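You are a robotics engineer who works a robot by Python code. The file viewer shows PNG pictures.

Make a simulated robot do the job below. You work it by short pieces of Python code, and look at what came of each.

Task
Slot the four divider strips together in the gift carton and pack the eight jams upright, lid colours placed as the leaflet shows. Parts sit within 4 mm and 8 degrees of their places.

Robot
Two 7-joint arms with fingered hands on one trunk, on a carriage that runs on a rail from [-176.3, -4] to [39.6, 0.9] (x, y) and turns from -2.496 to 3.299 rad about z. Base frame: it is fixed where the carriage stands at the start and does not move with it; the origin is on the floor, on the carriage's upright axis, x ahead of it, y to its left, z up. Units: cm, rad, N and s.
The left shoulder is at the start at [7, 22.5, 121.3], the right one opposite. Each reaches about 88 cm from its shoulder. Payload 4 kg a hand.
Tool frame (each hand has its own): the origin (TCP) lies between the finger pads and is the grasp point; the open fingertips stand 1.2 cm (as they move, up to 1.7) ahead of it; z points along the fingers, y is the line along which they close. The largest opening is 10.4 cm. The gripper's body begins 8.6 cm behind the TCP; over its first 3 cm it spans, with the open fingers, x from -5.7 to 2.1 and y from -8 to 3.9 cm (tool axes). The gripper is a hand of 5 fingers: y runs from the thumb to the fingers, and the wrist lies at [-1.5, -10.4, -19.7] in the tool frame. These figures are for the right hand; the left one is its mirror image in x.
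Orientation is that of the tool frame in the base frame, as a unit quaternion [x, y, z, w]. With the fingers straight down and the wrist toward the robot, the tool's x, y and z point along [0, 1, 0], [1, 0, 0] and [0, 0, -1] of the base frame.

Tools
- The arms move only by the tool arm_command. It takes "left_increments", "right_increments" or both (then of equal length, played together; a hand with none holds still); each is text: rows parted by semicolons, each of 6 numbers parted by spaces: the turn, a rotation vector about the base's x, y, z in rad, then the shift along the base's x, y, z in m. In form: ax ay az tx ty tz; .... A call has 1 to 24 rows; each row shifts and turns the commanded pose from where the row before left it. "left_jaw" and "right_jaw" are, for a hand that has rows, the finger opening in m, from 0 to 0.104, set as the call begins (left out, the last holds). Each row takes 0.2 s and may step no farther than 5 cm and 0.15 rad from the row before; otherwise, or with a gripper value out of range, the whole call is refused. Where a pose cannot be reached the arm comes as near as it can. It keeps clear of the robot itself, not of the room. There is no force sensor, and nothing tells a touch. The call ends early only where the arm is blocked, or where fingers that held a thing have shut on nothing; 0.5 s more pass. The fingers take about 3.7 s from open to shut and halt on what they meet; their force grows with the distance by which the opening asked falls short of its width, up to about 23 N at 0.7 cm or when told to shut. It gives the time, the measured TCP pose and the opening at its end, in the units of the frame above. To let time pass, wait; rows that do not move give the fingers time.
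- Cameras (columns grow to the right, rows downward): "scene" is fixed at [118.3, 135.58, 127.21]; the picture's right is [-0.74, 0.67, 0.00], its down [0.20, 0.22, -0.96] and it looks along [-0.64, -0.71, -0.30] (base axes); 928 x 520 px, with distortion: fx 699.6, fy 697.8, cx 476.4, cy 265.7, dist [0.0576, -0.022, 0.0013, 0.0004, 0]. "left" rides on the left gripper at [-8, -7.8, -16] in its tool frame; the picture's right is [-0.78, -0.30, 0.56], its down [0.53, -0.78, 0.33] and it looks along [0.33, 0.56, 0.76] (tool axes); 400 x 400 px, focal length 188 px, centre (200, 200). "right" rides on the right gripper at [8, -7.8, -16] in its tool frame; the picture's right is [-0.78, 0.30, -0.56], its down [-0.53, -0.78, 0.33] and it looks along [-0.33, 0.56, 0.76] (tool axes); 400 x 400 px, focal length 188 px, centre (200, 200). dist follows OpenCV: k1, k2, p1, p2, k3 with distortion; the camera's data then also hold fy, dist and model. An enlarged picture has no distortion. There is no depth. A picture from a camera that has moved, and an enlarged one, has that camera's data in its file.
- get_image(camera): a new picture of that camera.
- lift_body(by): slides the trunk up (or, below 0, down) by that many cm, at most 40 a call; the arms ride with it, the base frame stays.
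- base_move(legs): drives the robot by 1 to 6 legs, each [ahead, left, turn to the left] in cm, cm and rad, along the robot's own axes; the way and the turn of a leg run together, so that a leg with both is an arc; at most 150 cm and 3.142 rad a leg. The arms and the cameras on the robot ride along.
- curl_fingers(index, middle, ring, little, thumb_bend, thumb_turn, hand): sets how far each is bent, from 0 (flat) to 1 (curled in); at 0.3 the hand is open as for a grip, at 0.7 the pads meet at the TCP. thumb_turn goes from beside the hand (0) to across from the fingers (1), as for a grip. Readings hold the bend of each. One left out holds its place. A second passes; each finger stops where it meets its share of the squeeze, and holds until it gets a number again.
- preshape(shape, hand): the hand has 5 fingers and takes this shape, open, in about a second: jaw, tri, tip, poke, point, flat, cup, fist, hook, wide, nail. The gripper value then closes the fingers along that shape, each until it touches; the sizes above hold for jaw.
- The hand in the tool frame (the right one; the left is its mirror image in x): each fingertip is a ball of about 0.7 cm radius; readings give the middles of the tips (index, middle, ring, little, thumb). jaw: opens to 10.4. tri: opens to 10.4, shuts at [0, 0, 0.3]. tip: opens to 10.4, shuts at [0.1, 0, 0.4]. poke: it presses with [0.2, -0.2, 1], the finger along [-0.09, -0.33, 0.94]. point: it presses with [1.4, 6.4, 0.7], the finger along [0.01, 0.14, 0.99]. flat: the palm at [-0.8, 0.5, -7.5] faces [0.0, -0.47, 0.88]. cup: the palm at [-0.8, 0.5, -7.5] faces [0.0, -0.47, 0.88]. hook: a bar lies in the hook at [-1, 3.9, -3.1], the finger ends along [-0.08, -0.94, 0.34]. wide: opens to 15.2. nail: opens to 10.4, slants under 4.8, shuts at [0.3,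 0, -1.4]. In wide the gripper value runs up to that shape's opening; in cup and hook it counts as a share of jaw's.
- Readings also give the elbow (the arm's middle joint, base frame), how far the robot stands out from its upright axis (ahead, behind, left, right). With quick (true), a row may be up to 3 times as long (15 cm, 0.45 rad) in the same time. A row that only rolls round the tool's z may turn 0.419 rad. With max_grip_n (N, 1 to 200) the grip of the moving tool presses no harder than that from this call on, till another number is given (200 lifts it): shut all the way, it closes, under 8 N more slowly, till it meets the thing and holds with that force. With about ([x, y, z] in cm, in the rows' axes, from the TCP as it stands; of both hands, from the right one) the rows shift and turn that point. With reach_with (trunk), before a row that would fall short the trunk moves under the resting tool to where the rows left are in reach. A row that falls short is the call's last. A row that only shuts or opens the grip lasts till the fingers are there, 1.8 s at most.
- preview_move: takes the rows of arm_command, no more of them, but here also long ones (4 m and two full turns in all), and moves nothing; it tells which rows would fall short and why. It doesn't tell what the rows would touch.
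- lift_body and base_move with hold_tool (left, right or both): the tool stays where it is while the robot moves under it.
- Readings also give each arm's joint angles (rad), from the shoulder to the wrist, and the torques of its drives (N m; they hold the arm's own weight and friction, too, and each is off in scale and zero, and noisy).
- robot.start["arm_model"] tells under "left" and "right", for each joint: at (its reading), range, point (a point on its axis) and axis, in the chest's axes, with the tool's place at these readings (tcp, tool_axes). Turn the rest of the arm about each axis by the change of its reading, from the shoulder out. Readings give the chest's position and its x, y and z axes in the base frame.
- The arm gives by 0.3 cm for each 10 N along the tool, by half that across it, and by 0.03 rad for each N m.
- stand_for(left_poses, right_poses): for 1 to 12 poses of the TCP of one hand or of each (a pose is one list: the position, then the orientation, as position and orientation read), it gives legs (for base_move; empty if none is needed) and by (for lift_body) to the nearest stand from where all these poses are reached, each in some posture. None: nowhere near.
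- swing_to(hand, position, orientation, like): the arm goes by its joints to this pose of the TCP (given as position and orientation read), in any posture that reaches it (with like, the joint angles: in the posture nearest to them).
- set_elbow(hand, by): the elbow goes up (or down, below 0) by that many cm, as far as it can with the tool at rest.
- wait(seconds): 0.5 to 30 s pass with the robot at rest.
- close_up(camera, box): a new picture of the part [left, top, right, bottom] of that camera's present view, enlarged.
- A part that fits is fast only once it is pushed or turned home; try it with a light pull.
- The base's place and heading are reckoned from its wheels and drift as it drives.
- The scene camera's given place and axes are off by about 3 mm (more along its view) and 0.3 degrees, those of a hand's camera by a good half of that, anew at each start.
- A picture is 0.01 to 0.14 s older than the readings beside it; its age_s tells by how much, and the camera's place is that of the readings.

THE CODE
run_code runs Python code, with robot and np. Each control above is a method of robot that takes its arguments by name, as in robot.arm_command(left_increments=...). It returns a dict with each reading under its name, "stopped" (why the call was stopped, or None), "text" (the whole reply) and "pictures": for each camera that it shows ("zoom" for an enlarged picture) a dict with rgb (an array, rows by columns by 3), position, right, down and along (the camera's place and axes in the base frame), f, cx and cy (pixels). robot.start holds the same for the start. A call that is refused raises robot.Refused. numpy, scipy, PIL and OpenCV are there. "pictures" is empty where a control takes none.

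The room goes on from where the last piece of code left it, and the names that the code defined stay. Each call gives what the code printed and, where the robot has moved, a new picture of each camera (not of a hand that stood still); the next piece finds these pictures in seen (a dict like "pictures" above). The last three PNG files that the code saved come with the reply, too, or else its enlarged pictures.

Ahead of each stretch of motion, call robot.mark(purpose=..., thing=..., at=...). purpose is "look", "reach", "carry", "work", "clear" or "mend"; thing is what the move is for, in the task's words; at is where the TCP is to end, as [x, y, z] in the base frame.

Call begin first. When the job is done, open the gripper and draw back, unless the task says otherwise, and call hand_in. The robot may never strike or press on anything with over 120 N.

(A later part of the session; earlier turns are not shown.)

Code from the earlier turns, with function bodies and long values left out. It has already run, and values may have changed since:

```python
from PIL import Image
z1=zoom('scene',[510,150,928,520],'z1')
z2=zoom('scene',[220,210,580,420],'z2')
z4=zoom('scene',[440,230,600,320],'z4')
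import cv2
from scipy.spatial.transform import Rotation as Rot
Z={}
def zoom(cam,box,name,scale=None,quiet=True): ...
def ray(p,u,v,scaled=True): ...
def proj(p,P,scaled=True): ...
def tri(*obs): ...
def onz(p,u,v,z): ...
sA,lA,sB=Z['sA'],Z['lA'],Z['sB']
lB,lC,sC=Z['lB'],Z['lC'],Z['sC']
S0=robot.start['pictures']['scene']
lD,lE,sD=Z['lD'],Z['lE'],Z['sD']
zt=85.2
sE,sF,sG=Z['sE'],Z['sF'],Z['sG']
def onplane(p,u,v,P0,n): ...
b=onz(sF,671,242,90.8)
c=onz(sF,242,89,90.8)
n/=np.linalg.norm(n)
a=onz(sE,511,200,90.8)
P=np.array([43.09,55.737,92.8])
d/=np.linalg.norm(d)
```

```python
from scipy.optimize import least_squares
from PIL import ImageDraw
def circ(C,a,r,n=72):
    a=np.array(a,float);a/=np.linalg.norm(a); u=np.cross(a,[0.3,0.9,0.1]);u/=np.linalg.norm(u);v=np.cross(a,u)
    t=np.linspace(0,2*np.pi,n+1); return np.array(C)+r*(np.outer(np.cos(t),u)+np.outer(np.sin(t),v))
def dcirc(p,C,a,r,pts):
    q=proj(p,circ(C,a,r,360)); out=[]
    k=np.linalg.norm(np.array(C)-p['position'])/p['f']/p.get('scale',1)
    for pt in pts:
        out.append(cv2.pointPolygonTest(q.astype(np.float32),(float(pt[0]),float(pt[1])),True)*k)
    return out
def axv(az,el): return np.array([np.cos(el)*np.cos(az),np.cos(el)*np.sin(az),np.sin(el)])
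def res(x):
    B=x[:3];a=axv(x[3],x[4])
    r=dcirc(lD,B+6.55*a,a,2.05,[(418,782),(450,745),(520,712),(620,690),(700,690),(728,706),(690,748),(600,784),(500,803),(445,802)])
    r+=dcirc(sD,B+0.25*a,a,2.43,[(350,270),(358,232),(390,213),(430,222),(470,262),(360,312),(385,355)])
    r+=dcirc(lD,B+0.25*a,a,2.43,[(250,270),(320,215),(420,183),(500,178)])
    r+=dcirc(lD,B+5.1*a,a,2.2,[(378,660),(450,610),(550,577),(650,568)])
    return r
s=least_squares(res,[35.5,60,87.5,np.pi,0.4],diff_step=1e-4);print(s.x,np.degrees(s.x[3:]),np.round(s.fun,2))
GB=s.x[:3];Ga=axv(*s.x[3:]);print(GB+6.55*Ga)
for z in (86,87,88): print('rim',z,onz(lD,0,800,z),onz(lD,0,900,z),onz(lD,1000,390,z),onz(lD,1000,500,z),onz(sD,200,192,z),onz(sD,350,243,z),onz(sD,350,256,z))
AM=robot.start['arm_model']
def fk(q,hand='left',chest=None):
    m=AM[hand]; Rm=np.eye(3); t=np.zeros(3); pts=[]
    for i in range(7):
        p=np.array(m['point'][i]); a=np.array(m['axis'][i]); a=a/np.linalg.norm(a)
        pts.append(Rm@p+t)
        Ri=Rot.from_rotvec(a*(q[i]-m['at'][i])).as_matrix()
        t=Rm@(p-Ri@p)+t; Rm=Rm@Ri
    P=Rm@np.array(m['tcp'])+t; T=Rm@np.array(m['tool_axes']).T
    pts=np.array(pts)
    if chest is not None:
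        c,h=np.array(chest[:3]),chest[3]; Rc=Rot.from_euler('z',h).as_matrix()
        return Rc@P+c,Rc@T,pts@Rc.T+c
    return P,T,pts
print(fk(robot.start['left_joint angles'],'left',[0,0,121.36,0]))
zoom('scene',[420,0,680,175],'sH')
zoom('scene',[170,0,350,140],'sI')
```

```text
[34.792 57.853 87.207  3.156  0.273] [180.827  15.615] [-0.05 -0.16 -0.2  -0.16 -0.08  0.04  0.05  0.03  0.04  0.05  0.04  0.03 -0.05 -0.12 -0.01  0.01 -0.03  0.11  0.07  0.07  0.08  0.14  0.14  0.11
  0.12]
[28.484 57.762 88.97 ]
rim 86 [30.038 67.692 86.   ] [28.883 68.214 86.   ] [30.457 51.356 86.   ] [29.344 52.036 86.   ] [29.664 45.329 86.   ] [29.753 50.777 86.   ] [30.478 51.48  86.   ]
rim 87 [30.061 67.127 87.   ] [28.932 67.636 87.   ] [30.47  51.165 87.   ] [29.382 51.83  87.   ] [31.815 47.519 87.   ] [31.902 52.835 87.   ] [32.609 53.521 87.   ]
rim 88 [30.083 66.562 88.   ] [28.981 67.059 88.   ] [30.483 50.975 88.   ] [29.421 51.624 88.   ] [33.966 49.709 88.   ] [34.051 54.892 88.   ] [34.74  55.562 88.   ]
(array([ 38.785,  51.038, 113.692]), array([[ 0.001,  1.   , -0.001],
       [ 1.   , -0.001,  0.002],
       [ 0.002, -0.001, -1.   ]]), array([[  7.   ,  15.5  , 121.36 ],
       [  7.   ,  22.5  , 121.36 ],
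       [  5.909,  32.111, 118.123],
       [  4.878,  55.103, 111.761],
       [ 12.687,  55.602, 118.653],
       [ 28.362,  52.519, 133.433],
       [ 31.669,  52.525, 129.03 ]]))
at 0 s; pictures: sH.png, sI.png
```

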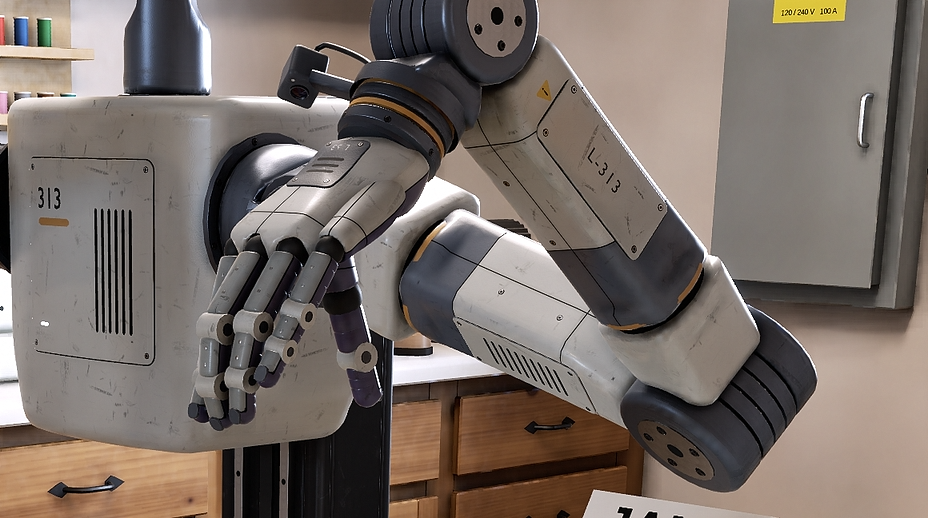

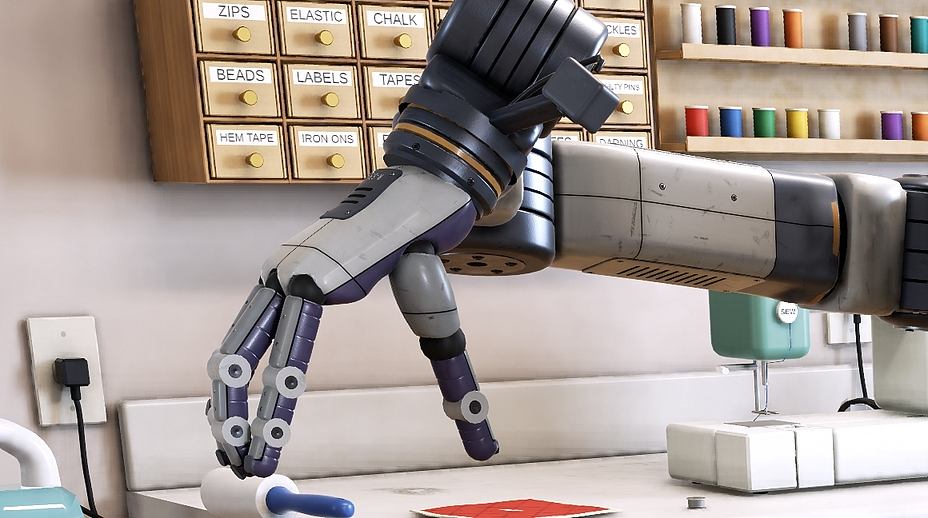

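```python
RD=np.array([[0,1,0],[1,0,0],[0,0,-1.]])
def Rz(d): return Rot.from_euler('z',d,degrees=True).as_matrix()
def Ry(d): return Rot.from_euler('y',d,degrees=True).as_matrix()
def Rx(d): return Rot.from_euler('x',d,degrees=True).as_matrix()
def Rdown(psi): return Rz(psi)@RD
cur={'P':np.array(robot.start['left_position'],float),'R':RD.copy()}
def rowtxt(poses,P0=None,R0=None):
    P=cur['P'] if P0 is None else P0; Rm=cur['R'] if R0 is None else R0; rows=[]
    for Pn,Rn in poses:
        rv=Rot.from_matrix(Rn@Rm.T).as_rotvec(); t=(np.array(Pn)-P)/100
        rows.append(' '.join('%.6f'%v for v in list(rv)+list(t))); P=np.array(Pn,float);Rm=Rn
    return '; '.join(rows)
def preview(poses):
    r=robot.preview_move(left_increments=rowtxt(poses)); return r
def pose(P,Rm): return list(map(float,P))+list(map(float,Rot.from_matrix(Rm).as_quat()))
r=preview([([55.5,53,98],Rdown(1)),([55.5,53,89.5],Rdown(1)),([67,53,97],Rdown(1)),([67,53,90],Rdown(1)),([51.3,63.5,90],Rdown(1)),([67,56.4,97],Rdown(91)),([67,56.4,90],Rdown(91)),([69.7,59.1,92.3],Rdown(46))])
print(r)
Rg=Ry(-60)@Rdown(90)
print(Rg)
r=preview([([24,57.8,95],Rg),([29.2,57.8,88.8],Rg),([29,57.8,100],Rg),([69.7,59.1,100],Rz(-45)@Ry(74.4)@Rg)])
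print(r)
print(robot.stand_for(left_poses=[pose([67,56.4,90],Rdown(91)),pose([29.2,57.8,88.8],Rg),pose([69.7,59.1,92.3],Rdown(46)),pose([37,35,92],Rdown(46))]))
```

```text
{'stopped': None, 'text': 'every row is in reach\nleft fingertips at the last pose, as now bent (base frame): [[74.2, 62.9, 92.0], [73.0, 64.2, 91.9], [71.9, 65.4, 92.3], [70.6, 66.3, 94.2], [65.6, 54.9, 92.1]]', 'every row is in reach': '', 'left fingertips at the last pose, as now bent (base frame)': [[74.2, 62.9, 92.0], [73.0, 64.2, 91.9], [71.9, 65.4, 92.3], [70.6, 66.3, 94.2], [65.6, 54.9, 92.1]], 'pictures': {}}
[[-0.5    0.     0.866]
 [ 0.     1.     0.   ]
 [-0.866  0.    -0.5  ]]
{'stopped': None, 'text': 'every row is in reach\nleft fingertips at the last pose, as now bent (base frame): [[74.2, 62.9, 99.6], [73.1, 64.2, 99.9], [72.0, 65.3, 100.7], [71.1, 65.8, 102.9], [65.5, 55.0, 99.8]]', 'every row is in reach': '', 'left fingertips at the last pose, as now bent (base frame)': [[74.2, 62.9, 99.6], [73.1, 64.2, 99.9], [72.0, 65.3, 100.7], [71.1, 65.8, 102.9], [65.5, 55.0, 99.8]], 'pictures': {}}
{'stopped': None, 'text': 'legs: [[23.34, 0.53, 0.0]]\nby: 20.0', 'legs': [[23.34, 0.53, 0.0]], 'by': 20.0, 'pictures': {}}
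at 0 s; pictures: scene
```

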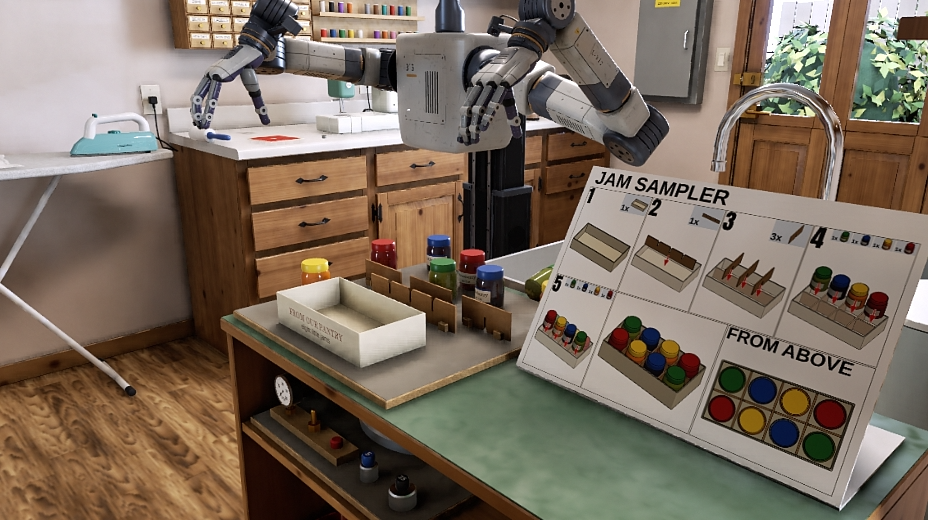

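```python
RNG=np.array(AM['left']['range'])
def ikstep(q,P,Rm,chest,it=30):
    q=np.array(q,float)
    for _ in range(it):
        p,T,_p=fk(q,'left',chest)
        e=np.r_[(np.array(P)-p)/30,Rot.from_matrix(Rm@T.T).as_rotvec()]
        if np.linalg.norm(e)<1e-4: break
        J=np.zeros((6,7))
        for i in range(7):
            dq=q.copy();dq[i]+=1e-4;p2,T2,_p=fk(dq,'left',chest)
            J[:,i]=np.r_[(p2-p)/30,Rot.from_matrix(T2@T.T).as_rotvec()]/1e-4
        d=J.T@np.linalg.solve(J@J.T+1e-4*np.eye(6),e)
        q=np.clip(q+d*min(1,0.3/np.abs(d).max()),RNG[:,0],RNG[:,1])
    return q,np.linalg.norm(e)
def simpath(q,poses,chest,n=6):
    P,Rm,_=fk(q,'left',chest)
    for name,Pn,Rn in poses:
        rv=Rot.from_matrix(Rn@Rm.T).as_rotvec()
        for k in range(1,n+1):
            q,e=ikstep(q,P+(np.array(Pn)-P)*k/n,Rot.from_rotvec(rv*k/n).as_matrix()@Rm,chest,8)
        P=np.array(Pn,float);Rm=Rn
        pts=fk(q,'left',chest)[2]
        print('%-8s'%name,np.round(q,2),'err %.3f'%e,'margin %.2f'%np.minimum(q-RNG[:,0],RNG[:,1]-q).min(),'elbow',np.round(pts[3]),'wrist',np.round(pts[5]))
    return q
plan=[('Lpick',[55.5,53,89.5],Rdown(1)),('Lput',[67,53,90],Rdown(1)),('S3',[51.3,63.5,90],Rdown(1)),('S3put',[67,56.4,90],Rdown(91)),('S1',[51.8,37.6,90],Rdown(1)),('S1put',[67,45.4,90],Rdown(91)),('G2pre',[24,57.8,95],Rg),('G2',[29.2,57.8,88.8],Rg),('G2put',[69.7,59.1,92.3],Rz(-45)@Ry(74.4)@Rg),('B1',[37,35,92],Rdown(46)),('Y2',[41,68,92],Rdown(46)),('put',[64,42,92],Rdown(46))]
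for ch in ([0,0,121.36,0],[15,0.35,131.36,0],[20,0.45,136.36,0]):
    print(ch); simpath(robot.start['left_joint angles'],plan,ch)
```

```text
[0, 0, 121.36, 0]
Lpick    [-0.95  1.94  0.33  1.5   1.73 -0.31  0.21] err 0.000 margin 0.20 elbow [ 19.  54. 127.] wrist [ 45.  54. 109.]
Lput     [-1.15  2.26  0.5   1.02  2.51 -0.38 -0.35] err 0.330 margin 0.00 elbow [ 28.  48. 129.] wrist [ 57.  54. 117.]
S3       [-0.83  1.82  0.19  1.28  2.38 -0.42 -0.58] err 0.000 margin 0.32 elbow [ 15.  55. 126.] wrist [ 41.  65. 110.]
S3put    [-1.15  2.57  0.01  0.76  2.26 -0.91  1.71] err 0.530 margin 0.00 elbow [ 34.  41. 131.] wrist [ 61.  54. 121.]
S1       [-0.8   2.32  0.03  1.97  0.37 -0.35  1.99] err 0.000 margin 0.24 elbow [ 25.  47. 136.] wrist [ 41.  39. 110.]
S1put    [-1.15  2.57  0.47  0.99  1.74 -1.16  2.05] err 0.442 margin 0.00 elbow [ 34.  40. 132.] wrist [ 64.  41. 120.]
G2pre    [ 1.62  2.57 -2.28  2.3  -0.51 -0.5   3.  ] err 0.079 margin 0.00 elbow [-21.  42. 119.] wrist [  7.  47. 104.]
G2       [ 1.88  2.46 -2.52  2.15 -0.57 -0.62  2.99] err 0.000 margin 0.01 elbow [-17.  45. 112.] wrist [11. 47. 97.]
G2put    [ 1.54  0.69 -2.03  0.58  1.3  -0.97  0.84] err 0.000 margin 0.53 elbow [ 34.  43. 120.] wrist [ 65.  49. 112.]
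B1       [ 1.8   1.39 -2.25  2.51  0.62 -1.56  2.06] err 0.000 margin 0.01 elbow [ 15.  56. 122.] wrist [ 29.  29. 112.]
Y2       [ 1.92  1.8  -2.12  1.65  0.97 -0.91  0.91] err 0.000 margin 0.44 elbow [  2.  56. 118.] wrist [ 33.  62. 112.]
put      [ 1.77  0.9  -2.17  1.49  1.02 -1.08  1.64] err 0.000 margin 0.40 elbow [ 29.  48. 125.] wrist [ 56.  36. 112.]
[15, 0.35, 131.36, 0]
Lpick    [-0.42  0.76  0.47  1.77  0.96 -0.99 -0.2 ] err 0.000 margin 0.73 elbow [ 14.  47. 109.] wrist [ 45.  54. 109.]
Lput     [ 0.05  0.81  0.14  1.48  0.89 -1.02 -0.17] err 0.000 margin 0.98 elbow [ 25.  48. 108.] wrist [ 57.  54. 110.]
S3       [-0.49  0.84  0.65  1.51  1.26 -0.98 -0.55] err 0.000 margin 0.66 elbow [ 13.  49. 111.] wrist [ 41.  65. 110.]
S3put    [ 0.38  0.47  0.12  1.36 -0.24 -1.64  1.28] err 0.000 margin 0.36 elbow [ 35.  39. 104.] wrist [ 66.  46. 110.]
S1       [-0.59  0.77  0.23  2.21  0.54 -0.99  0.37] err 0.000 margin 0.30 elbow [ 10.  47. 110.] wrist [ 41.  39. 110.]
S1put    [ 0.34  0.28  0.06  1.54 -0.41 -1.8   1.33] err 0.000 margin 0.21 elbow [ 35.  32. 101.] wrist [ 66.  35. 110.]
G2pre    [-1.15  0.09  0.77  1.97  0.51  0.19  1.67] err 0.327 margin 0.00 elbow [ -8.  27. 116.] wrist [ 12.  47. 102.]
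G2       [-1.08  0.09  0.72  1.84  0.28  0.11  1.71] err 0.000 margin 0.07 elbow [ -7.  27. 114.] wrist [11. 47. 97.]
G2put    [ 0.46  0.94 -0.44  1.36  0.36 -1.3   0.87] err 0.000 margin 0.70 elbow [ 33.  50. 114.] wrist [ 65.  49. 112.]
B1       [-0.93  1.26 -0.22  2.51 -0.19 -1.52  2.02] err 0.165 margin 0.00 elbow [ 14.  55. 123.] wrist [ 29.  30. 109.]
Y2       [-1.15  0.9   0.85  1.78  0.78 -0.73  0.75] err 0.002 margin 0.00 elbow [  4.  50. 122.] wrist [ 33.  62. 112.]
put      [ 0.16  0.94 -0.39  1.93  0.3  -1.46  1.34] err 0.000 margin 0.55 elbow [ 27.  50. 111.] wrist [ 56.  36. 112.]
[20, 0.45, 136.36, 0]
Lpick    [-0.49  0.57  0.56  1.76  0.95 -0.96 -0.4 ] err 0.000 margin 0.66 elbow [ 15.  42. 111.] wrist [ 45.  54. 109.]
Lput     [-0.1   0.65  0.32  1.52  0.84 -1.   -0.32] err 0.000 margin 1.00 elbow [ 26.  44. 110.] wrist [ 57.  54. 110.]
S3       [-0.52  0.68  0.72  1.48  1.25 -0.98 -0.73] err 0.000 margin 0.63 elbow [ 16.  45. 113.] wrist [ 41.  65. 110.]
S3put    [ 0.26  0.24  0.43  1.44 -0.48 -1.48  1.1 ] err 0.000 margin 0.52 elbow [ 37.  32. 105.] wrist [ 66.  46. 110.]
S1       [-0.69  0.48  0.31  2.18  0.52 -0.9   0.08] err 0.000 margin 0.34 elbow [  9.  39. 112.] wrist [ 41.  39. 110.]
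S1put    [ 0.23 -0.03  0.4   1.62 -0.71 -1.55  1.11] err 0.000 margin 0.37 elbow [ 37.  23. 104.] wrist [ 66.  35. 110.]
G2pre    [-1.15  0.18  0.61  1.77  0.72  0.46  1.5 ] err 0.458 margin 0.00 elbow [ -3.  30. 121.] wrist [ 15.  47. 101.]
G2       [-1.09  0.12  0.64  1.61  0.34  0.34  1.66] err 0.000 margin 0.07 elbow [ -2.  28. 119.] wrist [11. 47. 97.]
G2put    [ 0.19  0.91 -0.25  1.44  0.26 -1.25  0.9 ] err 0.000 margin 0.76 elbow [ 33.  49. 116.] wrist [ 65.  49. 112.]
B1       [-1.15  0.72 -0.06  2.48 -0.46 -1.21  1.66] err 0.008 margin 0.00 elbow [  4.  45. 124.] wrist [ 29.  29. 112.]
Y2       [-1.15  0.81  0.75  1.72  0.73 -0.57  0.71] err 0.017 margin 0.00 elbow [  7.  49. 126.] wrist [ 33.  62. 112.]
put      [-0.15  0.71 -0.11  1.97  0.09 -1.39  1.17] err 0.000 margin 0.54 elbow [ 25.  45. 111.] wrist [ 56.  36. 112.]
at 0 s; pictures: none, as the robot has not moved
```

```python
import time
M={}
def mosaic(name,n=4,tiles=None,cam='left'):
    w=400//n; img=np.zeros((400*n,400*n,3),np.uint8)
    if tiles is not None:
        b=robot.get_image(camera=cam)['pictures'][cam]
        img=cv2.resize(np.asarray(b['rgb']).astype(np.uint8),(400*n,400*n),interpolation=cv2.INTER_CUBIC)
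    for j in range(n):
        for i in range(n):
            if tiles is not None and (i,j) not in tiles: continue
            p=robot.close_up(camera=cam,box=[i*w,j*w,(i+1)*w,(j+1)*w])['pictures']['zoom']
            assert abs(p['cx']+400*i-200*n)<0.2 and abs(p['cy']+400*j-200*n)<0.2,(p['cx'],p['cy'])
            img[400*j:400*j+400,400*i:400*i+400]=p['rgb']
    q={k:v for k,v in p.items() if k!='rgb'}; q.update(rgb=img,cx=200.*n,cy=200.*n,cam=cam)
    M[name]=q; return q
def show(p,name,box=None,s=1,lines=None,pts=None):
    im=Image.fromarray(np.asarray(p['rgb']).astype(np.uint8))
    if box is None: box=[0,0,im.width,im.height]
    im=im.crop(box).resize((int((box[2]-box[0])*s),int((box[3]-box[1])*s)),Image.BICUBIC)
    d=ImageDraw.Draw(im)
    for L in (lines or []):
        q=(proj(p,L,False)-box[:2])*s; d.line([tuple(a) for a in q],fill=(255,0,255),width=1)
    for P in (pts or []):
        q=(proj(p,P,False)[0]-box[:2])*s; d.ellipse([q[0]-2,q[1]-2,q[0]+2,q[1]+2],fill=(0,255,255))
    im.save(name+'.png')
t=time.time()
m0=mosaic('m0',4,[(i,j) for i in (1,2,3) for j in (1,2,3)])
print(time.time()-t,m0['f'])
show(m0,'m0',[600,350,1600,1350])
```

```text
3.451395273208618 752.9
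at 0 s; pictures: m0.png
```

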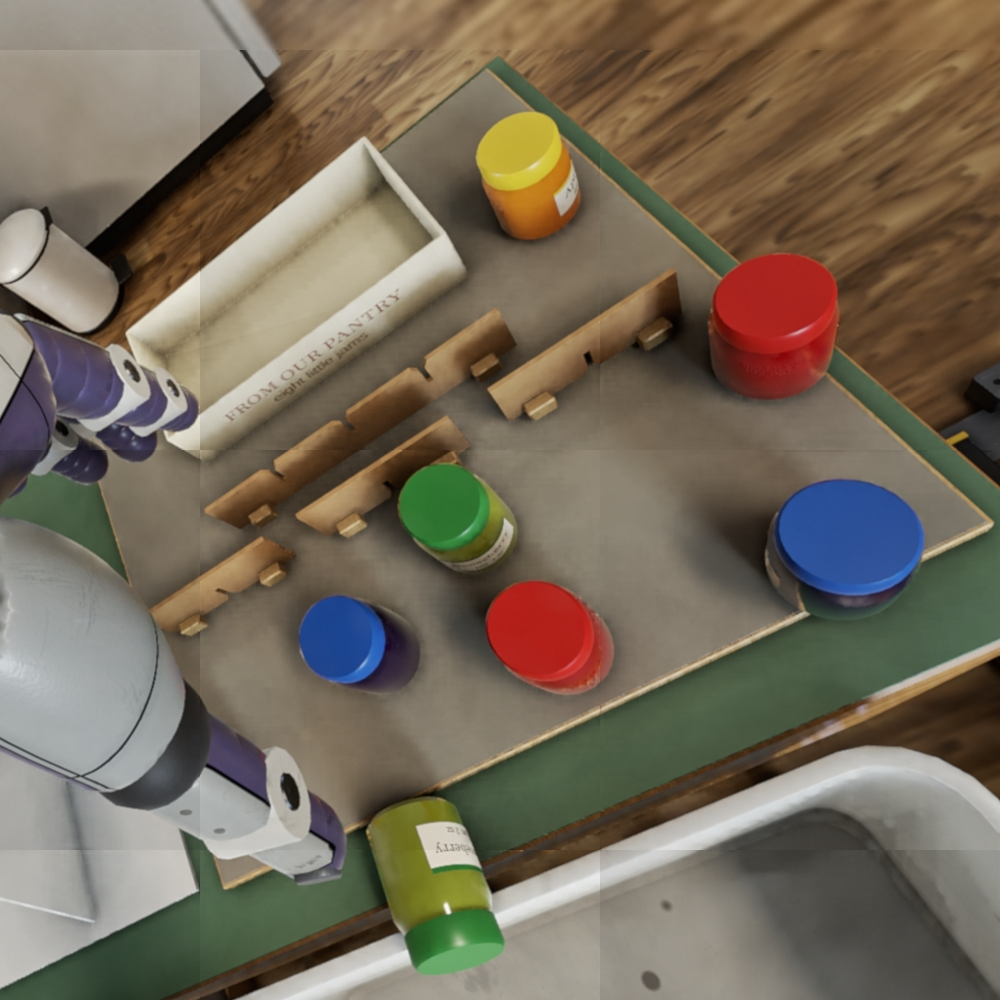

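```python
LAST={}
def rep(r):
    LAST.clear();LAST.update({k:v for k,v in r.items() if k!='pictures'})
    Rm=Rot.from_quat(r['left_orientation']).as_matrix()
    print('t',r['t'],'stopped',r['stopped'],'P',r['left_position'],'dP',np.round(np.array(r['left_position'])-cur['P'],2),'dR deg',np.round(np.degrees(Rot.from_matrix(Rm@cur['R'].T).as_rotvec()),2),'w',r['left_gripper_width'],'elbow',r['left_elbow'],'chestz',r['chest position'][2])
    print('   q',r['left_joint angles'],'\n   tips',r['left_fingertips'],'bend',r['left_bend'])
def plan_path(wps,speed=18.,wspeed=0.55,blend=2.0,nmin=2,n=None):
    Ps=[cur['P']]+[np.array(w[0],float) for w in wps]; Rs=[cur['R']]+[w[1] for w in wps]
    DP=[];DQ=[]
    for i in range(len(wps)):
        rv=Rot.from_matrix(Rs[i+1]@Rs[i].T).as_rotvec()
        L=max(np.linalg.norm(Ps[i+1]-Ps[i]),np.linalg.norm(rv)*speed/wspeed); m=max(2,int(L/0.02))
        f=np.arange(m)/m
        DP.append(Ps[i]+np.outer(f,Ps[i+1]-Ps[i])); DQ.append((Rot.from_rotvec(np.outer(f,rv))*Rot.from_matrix(Rs[i])).as_quat())
    DP=np.vstack(DP+[Ps[-1][None]]);DQ=np.vstack(DQ+[Rot.from_matrix(Rs[-1]).as_quat()[None]])
    for i in range(1,len(DQ)):
        if DQ[i]@DQ[i-1]<0: DQ[i]*=-1
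    N=len(DP)-1; T=N*0.02/speed
    if n is None: n=max(nmin,int(np.ceil(T/0.2))+2)
    v=np.minimum(np.minimum((np.arange(n)+0.6)/2.2,(n-np.arange(n)-0.4)/2.2),1); s=np.cumsum(v)/v.sum()
    out=[]
    for f in s:
        k=int(round(f*N)); h=min(k,N-k,int(blend/0.02))
        out.append((DP[k-h:k+h+1].mean(0),Rot.from_quat(DQ[k-h:k+h+1].mean(0)).as_matrix()))
    return out
def go(wps,jaw=None,grip=None,check=True,**kw):
    poses=plan_path(wps,**kw)
    for i in range(0,len(poses),24):
        part=poses[i:i+24]; a={'left_increments':rowtxt(part)}
        if check:
            pv=robot.preview_move(**a)
            if 'every row is in reach' not in pv['text']: raise RuntimeError(pv['text'])
        if jaw is not None and i==0: a['left_jaw']=jaw/100
        if grip is not None: a['max_grip_n']=grip
        r=robot.arm_command(**a)
        cur['P'],cur['R']=part[-1]
        if r['stopped']: rep(r); print(r['text']); raise RuntimeError('stopped')
    rep(r); return r
def jaw(w,grip=None,n=1):
    a={'left_increments':'; '.join(['0 0 0 0 0 0']*n),'left_jaw':w/100}
    if grip is not None: a['max_grip_n']=grip
    r=robot.arm_command(**a); rep(r); return r
robot.mark(purpose='reach',thing='long divider strip',at=[55.4,52.6,89.6])
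r=robot.preshape(shape='tri',hand='left');rep(r)
r=go([([55.4,52.6,99.5],Rdown(1.3))],jaw=1.8,speed=10)
print(r['text'])
m1=mosaic('m1');show(m1,'m1',s=0.75)
zoom('scene',[330,100,600,340],'s1')
```

```text
t 0.9 stopped None P [38.8, 50.96, 113.66] dP [ 0.   -0.01  0.01] dR deg [0. 0. 0.] w 10.22 elbow [4.93, 55.35, 111.71] chestz 121.36
   q [-0.323, 1.229, 1.028, 2.011, 1.41, -1.681, 0.141] 
   tips [[-0.85, 5.82, 0.28], [0.89, 5.87, 0.46], [2.45, -0.8, -4.99], [3.58, -1.0, -5.47], [0.13, -5.94, 0.28]] bend [0.31, 0.3, 0.92, 0.92, 0.3, 0.97]
t 3.9 stopped None P [55.35, 52.66, 99.41] dP [-0.05  0.06 -0.09] dR deg [ 0.  0. -0.] w 1.84 elbow [14.24, 55.42, 127.37] chestz 121.36
   q [-0.644, 1.82, 0.38, 1.585, 1.641, -0.658, 0.211] 
   tips [[-0.76, 1.62, 0.34], [0.74, 1.59, 0.45], [2.49, -0.67, -5.59], [3.72, -0.85, -6.19], [-0.02, -1.63, 0.29]] bend [0.63, 0.63, 0.95, 0.96, 0.63, 1.0]
t: 3.9
left_position: [55.35, 52.66, 99.41]
left_orientation: [0.699, 0.715, 0.0, 0.0]
left_gripper_width: 1.84
left_shape: tri
left_bend: [0.63, 0.63, 0.95, 0.96, 0.63, 1.0]
left_fingertips: [[-0.76, 1.62, 0.34], [0.74, 1.59, 0.45], [2.49, -0.67, -5.59], [3.72, -0.85, -6.19], [-0.02, -1.63, 0.29]]
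left_joint angles: [-0.644, 1.82, 0.38, 1.585, 1.641, -0.658, 0.211]
left_joint torques: [11.04, 11.23, 7.52, -2.83, -0.12, 0.93, 0.02]
left_elbow: [14.24, 55.42, 127.37]
right_position: [62.34, 5.88, 113.45]
right_orientation: [0.707, 0.707, 0.0, 0.001]
right_gripper_width: 10.36
right_shape: jaw
right_bend: [0.3, 0.3, 0.3, 0.3, 0.3, 0.97]
right_fingertips: [[0.62, 5.77, 0.33], [-1.13, 5.9, 0.41], [-2.81, 5.94, 0.02], [-4.4, 5.77, -1.9], [-0.03, -5.91, 0.12]]
right_joint angles: [1.689, 0.124, -1.374, 1.375, -2.107, 1.58, -1.946]
right_joint torques: [22.55, 1.28, 7.1, -1.32, -0.89, -0.1, 0.05]
right_elbow: [40.91, -24.84, 125.45]
left joints allow a turn about the tool's z of: [1.222, -2.443]
trunk travel left (down, up): [-70.8, 23.2]
robot x, y, heading: [0.3, -0.08, -0.002]
stands out: [69.8, 198.6, 61.5, 31.6]
chest position: [-0.04, 0.02, 121.36]
chest axes: [[1.0, 0.0, 0.0], [0.0, 1.0, -0.0001], [0.0, 0.0001, 1.0]]
at 4 s; pictures: scene, left, m1.png, s1.png
```

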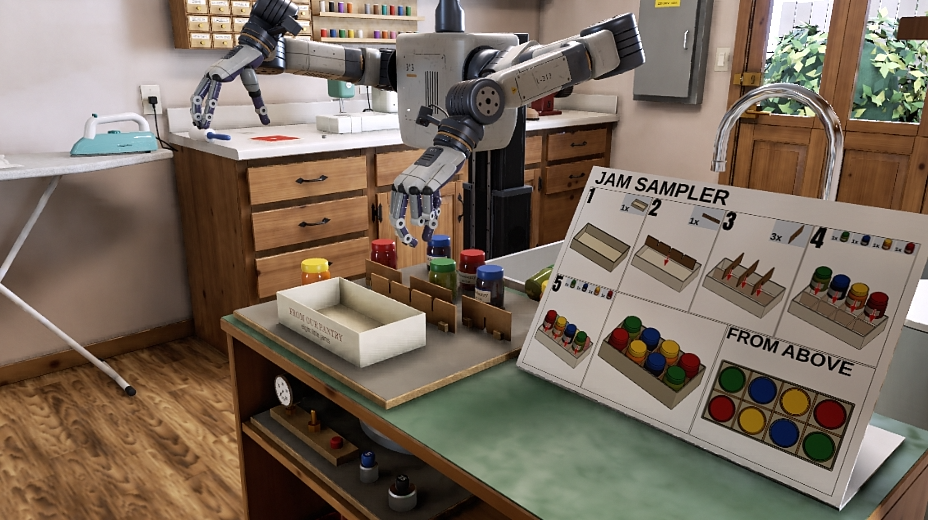

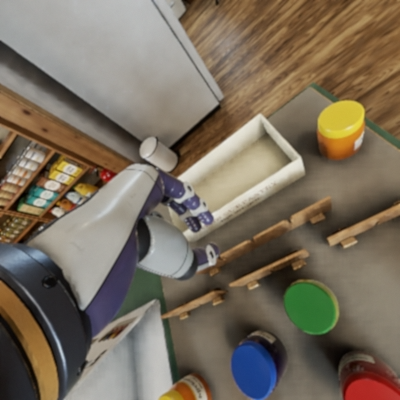

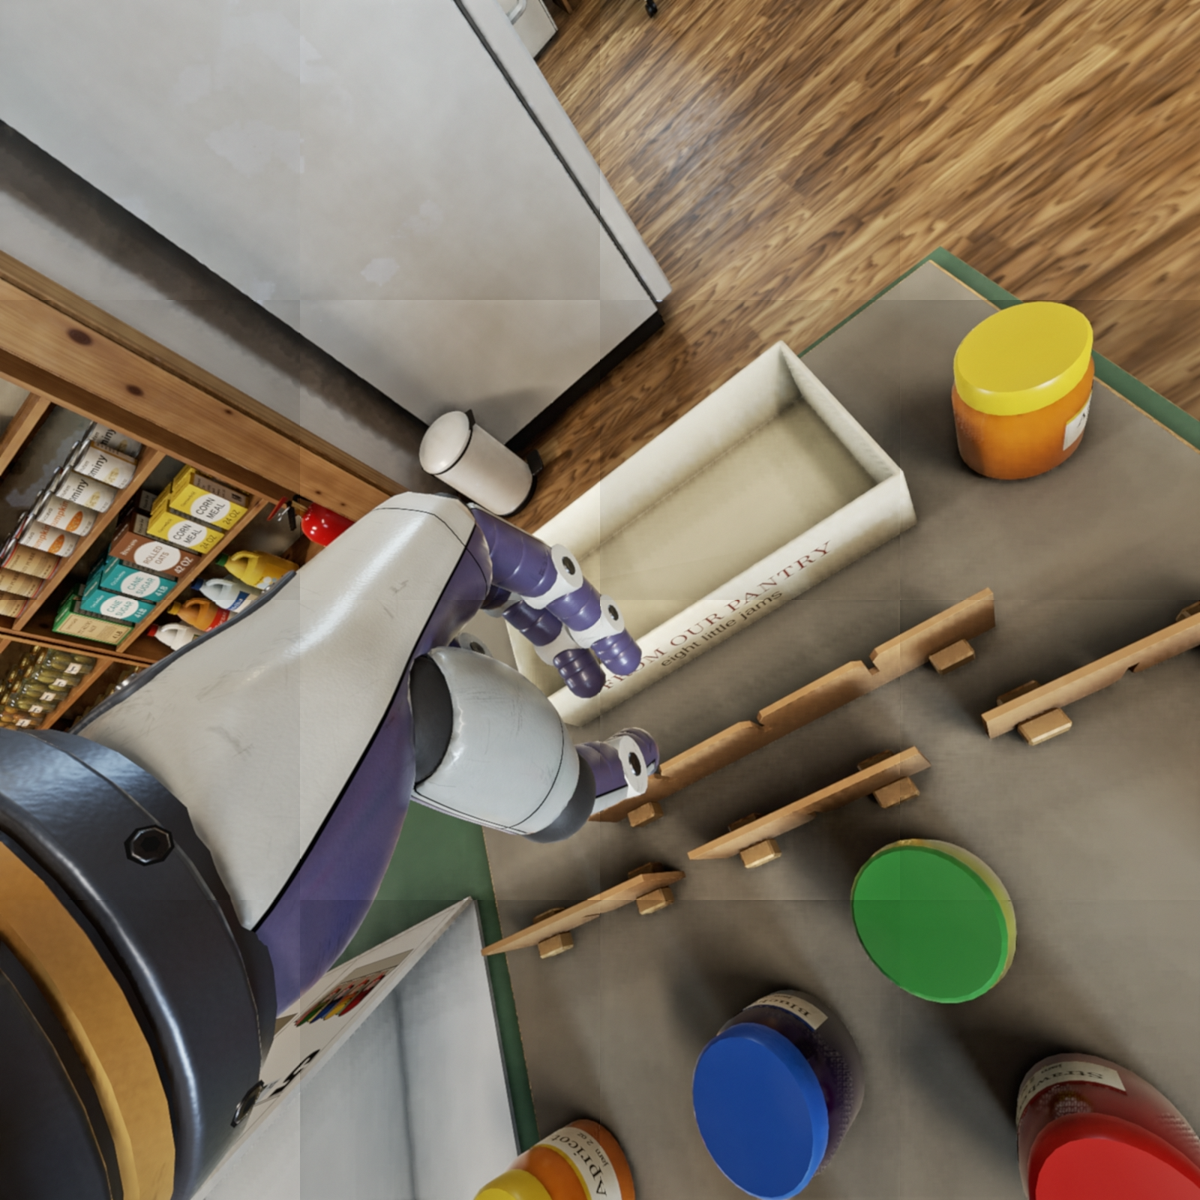

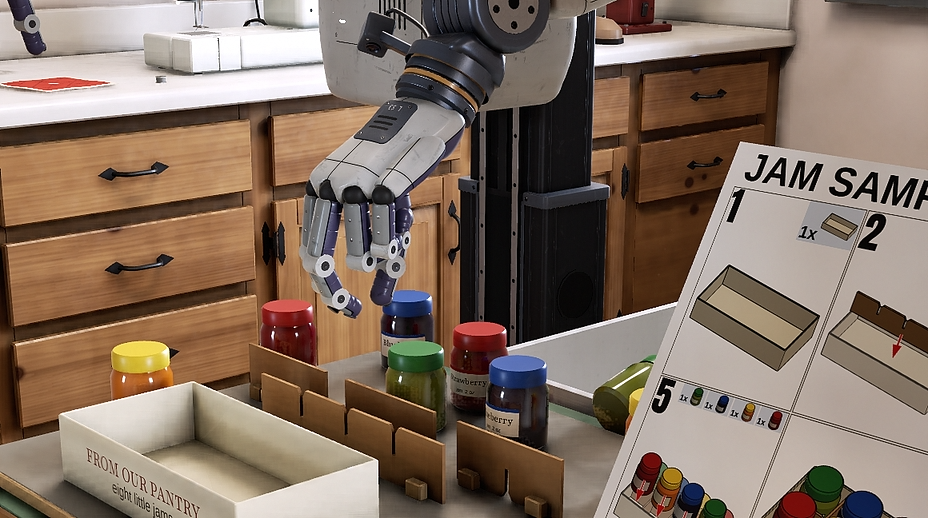

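```python
from scipy.spatial import ConvexHull
from scipy.ndimage import map_coordinates, gaussian_filter
import copy
PAR={'zb':86.35,'cw':11.1,'cl':22.15,'ch':5.03,'ct':0.3,'st':0.3,'sh':4.45,'ll':21.25,'sl':10.35,'jh':6.55,'lr':2.2,'lh':1.45,'jr':2.43,'lb':0.12}
def setobj(n,x,y,yaw=0,dz=0,rx=0,ry=0):
    for k,v in zip(('x','y','dz','rx','ry','yaw'),(x,y,dz,rx,ry,yaw)): PAR[n+'.'+k]=float(v)
KIND={'C':'carton','L':'long','S1':'short','S2':'short','S3':'short'}
setobj('C',67.11,50.88,1.3);setobj('L',55.46,50.61,1.3);setobj('S1',51.77,37.62,1.3);setobj('S2',51.5,50.53,1.3);setobj('S3',51.2,63.4,1.3)
for n,x,y in [('Y1',62.94,34.0),('R1',47.08,30.93),('B1',37.19,35.09),('G1',46.6,47.75),('R2',39.19,46.9),('B2',43.09,55.74),('Y2',40.8,67.9)]:
    KIND[n]='jar';setobj(n,x,y)
KIND['G2']='jar';setobj('G2',34.79,57.85,0.8,0.9,0,-74.4)
for c in ('hc','sc'):
    for i in range(6): PAR[c+str(i)]=0.
def objT(n,Q):
    Rm=Rot.from_euler('xyz',[Q[n+'.rx'],Q[n+'.ry'],Q[n+'.yaw']],degrees=True).as_matrix()
    return np.array([Q[n+'.x'],Q[n+'.y'],Q['zb']+Q[n+'.dz']]),Rm
def boxv(w,l,z0,z1): return np.array([[sx*w/2,sy*l/2,z] for z in (z0,z1) for sx,sy in ((1,-1),(-1,-1),(-1,1),(1,1))])
TH=np.linspace(0,2*np.pi,48,endpoint=False)
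def ring(r,z): return np.c_[r*np.cos(TH),r*np.sin(TH),np.full(len(TH),z)]
def verts(n,part,Q):
    k=KIND[n]
    if k=='carton': V=boxv(Q['cw'],Q['cl'],0,Q['ch']) if part==0 else boxv(Q['cw']-2*Q['ct'],Q['cl']-2*Q['ct'],0.3,Q['ch'])
    elif k=='jar': V=np.vstack([ring(Q['lr']-Q['lb'],Q['jh']),ring(Q['lr'],Q['jh']-Q['lb']),ring(Q['lr'],Q['jh']-Q['lh'])]) if part==0 else np.vstack([ring(Q['jr']-0.3,0),ring(Q['jr'],0.3),ring(Q['jr'],4.4)])
    else: V=boxv(Q['st'],Q['ll' if k=='long' else 'sl'],0,Q['sh'])
    t,Rm=objT(n,Q); return V@Rm.T+t
def corr(p,Q=None,name=None):
    Q=PAR if Q is None else Q
    c='sc' if abs(p['position'][0]-118.3)<0.01 else 'hc'
    d=np.array([Q[c+str(i)] for i in range(6)])
    if name is not None and name+'#0' in Q: d=d+np.array([Q[name+'#%d'%i] for i in range(6)])
    A=np.array([p['right'],p['down'],p['along']]).T
    q=dict(p); q['position']=np.array(p['position'])+A@d[:3]; A=A@Rot.from_rotvec(np.radians(d[3:])).as_matrix()
    q['right'],q['down'],q['along']=A.T; return q
def occluders(Q):
    out=[]
    for n,k in KIND.items():
        if k=='carton':
            t,Rm=objT(n,Q)
            for ox,oy,w,l in [((Q['cw']-Q['ct'])/2,0,Q['ct'],Q['cl']),(-(Q['cw']-Q['ct'])/2,0,Q['ct'],Q['cl']),(0,(Q['cl']-Q['ct'])/2,Q['cw'],Q['ct']),(0,-(Q['cl']-Q['ct'])/2,Q['cw'],Q['ct'])]:
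                out.append((n,None,ConvexHull((boxv(w,l,0,Q['ch'])+[ox,oy,0])@Rm.T+t).equations))
        else:
            for part in ((0,1) if k=='jar' else (0,)): out.append((n,part,ConvexHull(verts(n,part,Q)[::(3 if k=='jar' else 1)]).equations))
    return out
def hidden(o,X,occ,n,part):
    h=np.zeros(len(X),bool); D=X-o
    for m,pp,E in occ:
        if m==n and (pp is None or pp==part or part==0): continue
        a=D@E[:,:3].T; b=-(E[:,:3]@o+E[:,3])+0.08
        with np.errstate(divide='ignore',invalid='ignore'): t=b/a
        t0=np.where(a<0,t,-1e9).max(1); t1=np.where(a>0,t,1e9).min(1)
        h|=(t0<t1)&(t0<1)&(t1>0)
    return h
HANDPOLY=np.array([(0,715),(70,715),(290,560),(380,485),(470,485),(590,535),(640,610),(665,670),(680,760),(600,845),(540,860),(420,820),(360,940),(290,1020),(270,1200),(0,1200)],np.float32)/1200
def masked(p,uv):
    H,W=p['rgb'].shape[:2]; m=(uv[:,0]<12)|(uv[:,1]<12)|(uv[:,0]>W-12)|(uv[:,1]>H-12)
    polys=list(p.get('mask',[]))
    if p.get('cam')=='left':
        polys.append(p.get('handpoly',HANDPOLY)*W); m|=(np.abs((uv+200)%400-200)<7).any(1)
    for pl in polys: m|=np.array([cv2.pointPolygonTest(np.array(pl,np.float32),(float(u),float(v)),False)>0 for u,v in uv])
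    return m
def samples(name,objs,Q,step=0.35):
    p=corr(M[name],Q,name); occ=occluders(Q); out=[]
    for n in objs:
        k=KIND[n]
        for part in ((0,1) if k in('carton','jar') else (0,)):
            V=verts(n,part,Q); uv=proj(p,V,False)
            if ((V-p['position'])@p['along']).min()<2: continue
            if k=='carton' and part==1:
                c=V.mean(0); E=[(i,j) for i,j in ((4,5),(5,6),(6,7),(7,4)) if ((V[i]+V[j])/2-c)[:2]@(p['position']-V[i])[:2]>0]
            else:
                h=ConvexHull(uv).vertices; E=list(zip(h,np.roll(h,-1)))
                if k=='jar' and part==1: E=[(i,j) for i,j in E if np.linalg.norm(V[i]-V[j])>2]
            I=[];J=[];T=[]
            for i,j in E:
                m=max(1,int(np.linalg.norm(V[i]-V[j])/step))
                for t in (np.arange(m)+.5)/m: I.append(i);J.append(j);T.append(t)
            if not I: continue
            I,J,T=map(np.array,(I,J,T)); X=V[I]+(V[J]-V[I])*T[:,None]; x=proj(p,X,False)
            ok=~hidden(p['position'],X,occ,n,part)&~masked(p,x)
            t,Rm=objT(n,Q); loc=(X-t)@Rm
            if k=='long': ok&=~((loc[:,2]>2)&(np.abs((loc[:,1]+2.725)%5.45-2.725)<0.75)&(np.abs(loc[:,1])<8))
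            if k=='short': ok&=~((loc[:,2]<2)&(np.abs(loc[:,1])<0.75))
            if k in('long','short') and Q[n+'.dz']<1.0: ok&=loc[:,2]>1.3
            tg=uv[J]-uv[I]; tg/=np.linalg.norm(tg,axis=1)[:,None]+1e-9
            if ok.any(): out.append(dict(view=name,n=n,part=part,I=I[ok],J=J[ok],T=T[ok],x=x[ok],tg=tg[ok],k=((X-p['position'])@p['along']/p['f'])[ok]))
    return out
def measure(S,rng):
    out=[]
    for s in S:
        p=M[s['view']]
        if 'fl' not in p: p['fl']=cv2.GaussianBlur(np.asarray(p['rgb']).astype(np.float32),(0,0),0.7)
        nr=np.c_[-s['tg'][:,1],s['tg'][:,0]]; R=max(2.5,rng/np.median(s['k'])); d=np.arange(-R-1,R+1.01,0.25)
        prof=0
        for a in (-2,-1,0,1,2):
            G=s['x'][:,None]+nr[:,None]*d[None,:,None]+a*s['tg'][:,None]-0.5
            prof=prof+cv2.remap(p['fl'],G[...,0].astype(np.float32),G[...,1].astype(np.float32),cv2.INTER_CUBIC)/5
        g=np.linalg.norm(prof[:,6:]-prof[:,:-6],axis=2)/1.5; dd=d[3:-3]
        pk=np.zeros_like(g,bool); pk[:,1:-1]=(g[:,1:-1]>=g[:,2:])&(g[:,1:-1]>g[:,:-2])
        sc=g*pk*np.exp(-0.5*(dd/R)**2); i=sc.argmax(1); ok=sc.max(1)>4
        if ok.any():
            o={k:(v[ok] if isinstance(v,np.ndarray) else v) for k,v in s.items()}; o['m']=(s['x']+nr*dd[i][:,None])[ok]; o['nr']=nr[ok]; out.append(o)
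    return out
def resid(S,Q,split=False):
    cams={};Vs={};r=[]
    for s in S:
        if s['view'] not in cams: cams[s['view']]=corr(M[s['view']],Q,s['view'])
        key=(s['n'],s['part'])
        if key not in Vs: Vs[key]=verts(*key,Q)
        V=Vs[key]; X=V[s['I']]+(V[s['J']]-V[s['I']])*s['T'][:,None]
        r.append(((proj(cams[s['view']],X,False)-s['m'])*s['nr']).sum(1)*s['k'])
    return r if split else np.concatenate(r)
def fit(views,free,prior={},rngs=(0.3,0.15,0.08),Q=None,verbose=True,sig=0.03,step=0.35):
    Q=dict(PAR if Q is None else Q)
    for k in free: Q.setdefault(k,0.)
    for rng in rngs:
        S=measure(sum([samples(v,o,Q,step) for v,o in views.items()],[]),rng); c=max(0.025,rng/3)
        def f(x):
            Q.update(zip(free,x)); r=resid(S,Q); r=np.sign(r)*c*np.sqrt(np.log1p((r/c)**2))
            return np.r_[r/(sig*3),[(Q[k]-m)/s for k,(m,s) in prior.items()]]
        x0=np.array([Q[k] for k in free]); so=least_squares(lambda d:f(x0+d),np.zeros(len(free)),method='lm',max_nfev=15*(len(free)+1)); f(x0+so.x)
    sd=np.sqrt(np.diag(np.linalg.pinv(so.jac.T@so.jac)))
    if verbose:
        print('; '.join('%s %.3f(%.2f)'%(k,Q[k],e) for k,e in zip(free,sd) if '#' not in k))
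        print(' | '.join('%s/%s%d n%d %.3f'%(s['view'],s['n'],s['part'],len(r),np.median(np.abs(r))) for s,r in zip(S,resid(S,Q,True))))
    return Q,S
def overlay(name,Q,objs,out,box=None,s=1,S=None,extra=None):
    p=corr(M[name],Q,name); im=Image.fromarray(np.asarray(p['rgb']).astype(np.uint8))
    if box is None: box=[0,0,im.width,im.height]
    im=im.crop(box).resize((int((box[2]-box[0])*s),int((box[3]-box[1])*s)),Image.BICUBIC); d=ImageDraw.Draw(im)
    def ln(X,c=(255,0,255)):
        if ((np.array(X)-p['position'])@p['along']).min()>1: d.line([tuple(a) for a in (proj(p,X,False)-box[:2])*s],fill=c,width=1)
    for n in objs:
        k=KIND[n];V=verts(n,0,Q)
        if k=='jar':
            for W in (V[:48],V[96:],verts(n,1,Q)[48:96]): ln(np.vstack([W,W[:1]]))
        else:
            for i,j in [(0,1),(1,2),(2,3),(3,0),(4,5),(5,6),(6,7),(7,4),(0,4),(1,5),(2,6),(3,7)]: ln(V[[i,j]])
            if k=='carton': ln(verts(n,1,Q)[[4,5,6,7,4]])
    for X in (extra or []): ln(X,(0,255,0))
    for t in (S or []):
        if t['view']==name:
            for a in (t['m']-box[:2])*s: d.ellipse([a[0]-1,a[1]-1,a[0]+1,a[1]+1],fill=(0,255,255))
    im.save(out+'.png')
M['sA'],M['sB'],M['sC']=sA,sB,sC
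strips=['L','S1','S2','S3']; jars=['Y1','R1','B1','G1','R2','B2']
views={'m0':['C']+strips+jars,'m1':['C']+strips+['Y1','G1','B2','R2'],'sA':['C'],'sB':strips,'sC':jars}
camfree=[c+str(i) for c in('hc','sc') for i in range(6)]
camprior={**{'hc%d'%i:(0,0.17) for i in range(6)},**{'sc%d'%i:(0,0.5 if i==2 else 0.3) for i in range(6)}}
free=['zb','cw','cl','ch','ct','st','sh','ll','sl','jh','lr','lh','jr','lb']+[n+'.'+k for n in ['C']+strips for k in('x','y','yaw')]+[n+'.'+k for n in jars for k in 'xy']+camfree
t=time.time()
Q,S=fit(views,free,{**camprior,'st':(0.29,0.02),'lb':(0.12,0.05)})
print(time.time()-t)
overlay('m1',Q,views['m1'],'o1',[600,380,1600,1600],1,S);overlay('sA',Q,['C'],'o2',s=1.3,S=S);overlay('sC',Q,jars+strips,'o3',s=1.3,S=S)
```

```text
zb 86.097(0.16); cw 11.265(0.03); cl 22.290(0.06); ch 4.965(0.03); ct 0.138(0.03); st 0.290(0.02); sh 4.364(0.02); ll 21.492(0.08); sl 10.479(0.03); jh 6.472(0.03); lr 2.201(0.01); lh 1.313(0.02); jr 2.419(0.01); lb 0.149(0.03); C.x 67.434(0.16); C.y 50.988(0.16); C.yaw 1.434(0.12); L.x 55.643(0.16); L.y 50.720(0.16); L.yaw 1.449(0.15); S1.x 51.953(0.16); S1.y 37.599(0.17); S1.yaw 1.396(0.22); S2.x 51.625(0.16); S2.y 50.639(0.16); S2.yaw 1.468(0.21); S3.x 51.291(0.16); S3.y 63.637(0.16); S3.yaw 1.547(0.20); Y1.x 63.296(0.17); Y1.y 34.059(0.17); R1.x 47.272(0.17); R1.y 30.962(0.17); B1.x 37.325(0.16); B1.y 35.139(0.17); G1.x 46.762(0.16); G1.y 47.899(0.16); R2.x 39.240(0.16); R2.y 46.998(0.17); B2.x 43.249(0.16); B2.y 55.895(0.16); hc0 0.055(0.16); hc1 0.023(0.16); hc2 -0.011(0.15); hc3 0.068(0.03); hc4 -0.120(0.04); hc5 0.032(0.09); sc0 0.087(0.19); sc1 -0.027(0.16); sc2 -0.681(0.20); sc3 -0.158(0.04); sc4 -0.022(0.09); sc5 -0.567(0.04)
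m0/C0 n156 0.016 | m0/C1 n51 0.031 | m0/L0 n41 0.003 | m0/S10 n44 0.007 | m0/S20 n42 0.006 | m0/Y10 n54 0.013 | m0/Y11 n22 0.015 | m0/R10 n54 0.014 | m0/R11 n22 0.020 | m0/B10 n54 0.006 | m0/B11 n18 0.030 | m0/G10 n53 0.009 | m0/G11 n22 0.010 | m0/R20 n51 0.018 | m0/R21 n15 0.012 | m0/B20 n46 0.034 | m0/B21 n21 0.082 | m1/C0 n127 0.015 | m1/C1 n34 0.016 | m1/L0 n36 0.001 | m1/S10 n27 0.005 | m1/S20 n45 0.005 | m1/S30 n41 0.007 | m1/Y10 n49 0.012 | m1/Y11 n22 0.021 | m1/G10 n50 0.017 | m1/G11 n22 0.013 | m1/B20 n47 0.010 | m1/B21 n19 0.058 | m1/R20 n19 0.036 | m1/R21 n11 0.004 | sA/C0 n217 0.004 | sA/C1 n93 0.020 | sB/L0 n65 0.003 | sB/S10 n44 0.004 | sB/S20 n41 0.004 | sB/S30 n46 0.005 | sC/Y10 n56 0.010 | sC/Y11 n8 0.015 | sC/R10 n56 0.009 | sC/R11 n13 0.109 | sC/B10 n56 0.005 | sC/B11 n17 0.010 | sC/G10 n56 0.010 | sC/G11 n15 0.028 | sC/R20 n56 0.007 | sC/R21 n11 0.025 | sC/B20 n56 0.009 | sC/B21 n20 0.014
5.811467885971069
at 4 s; pictures: o1.png, o2.png, o3.png
```

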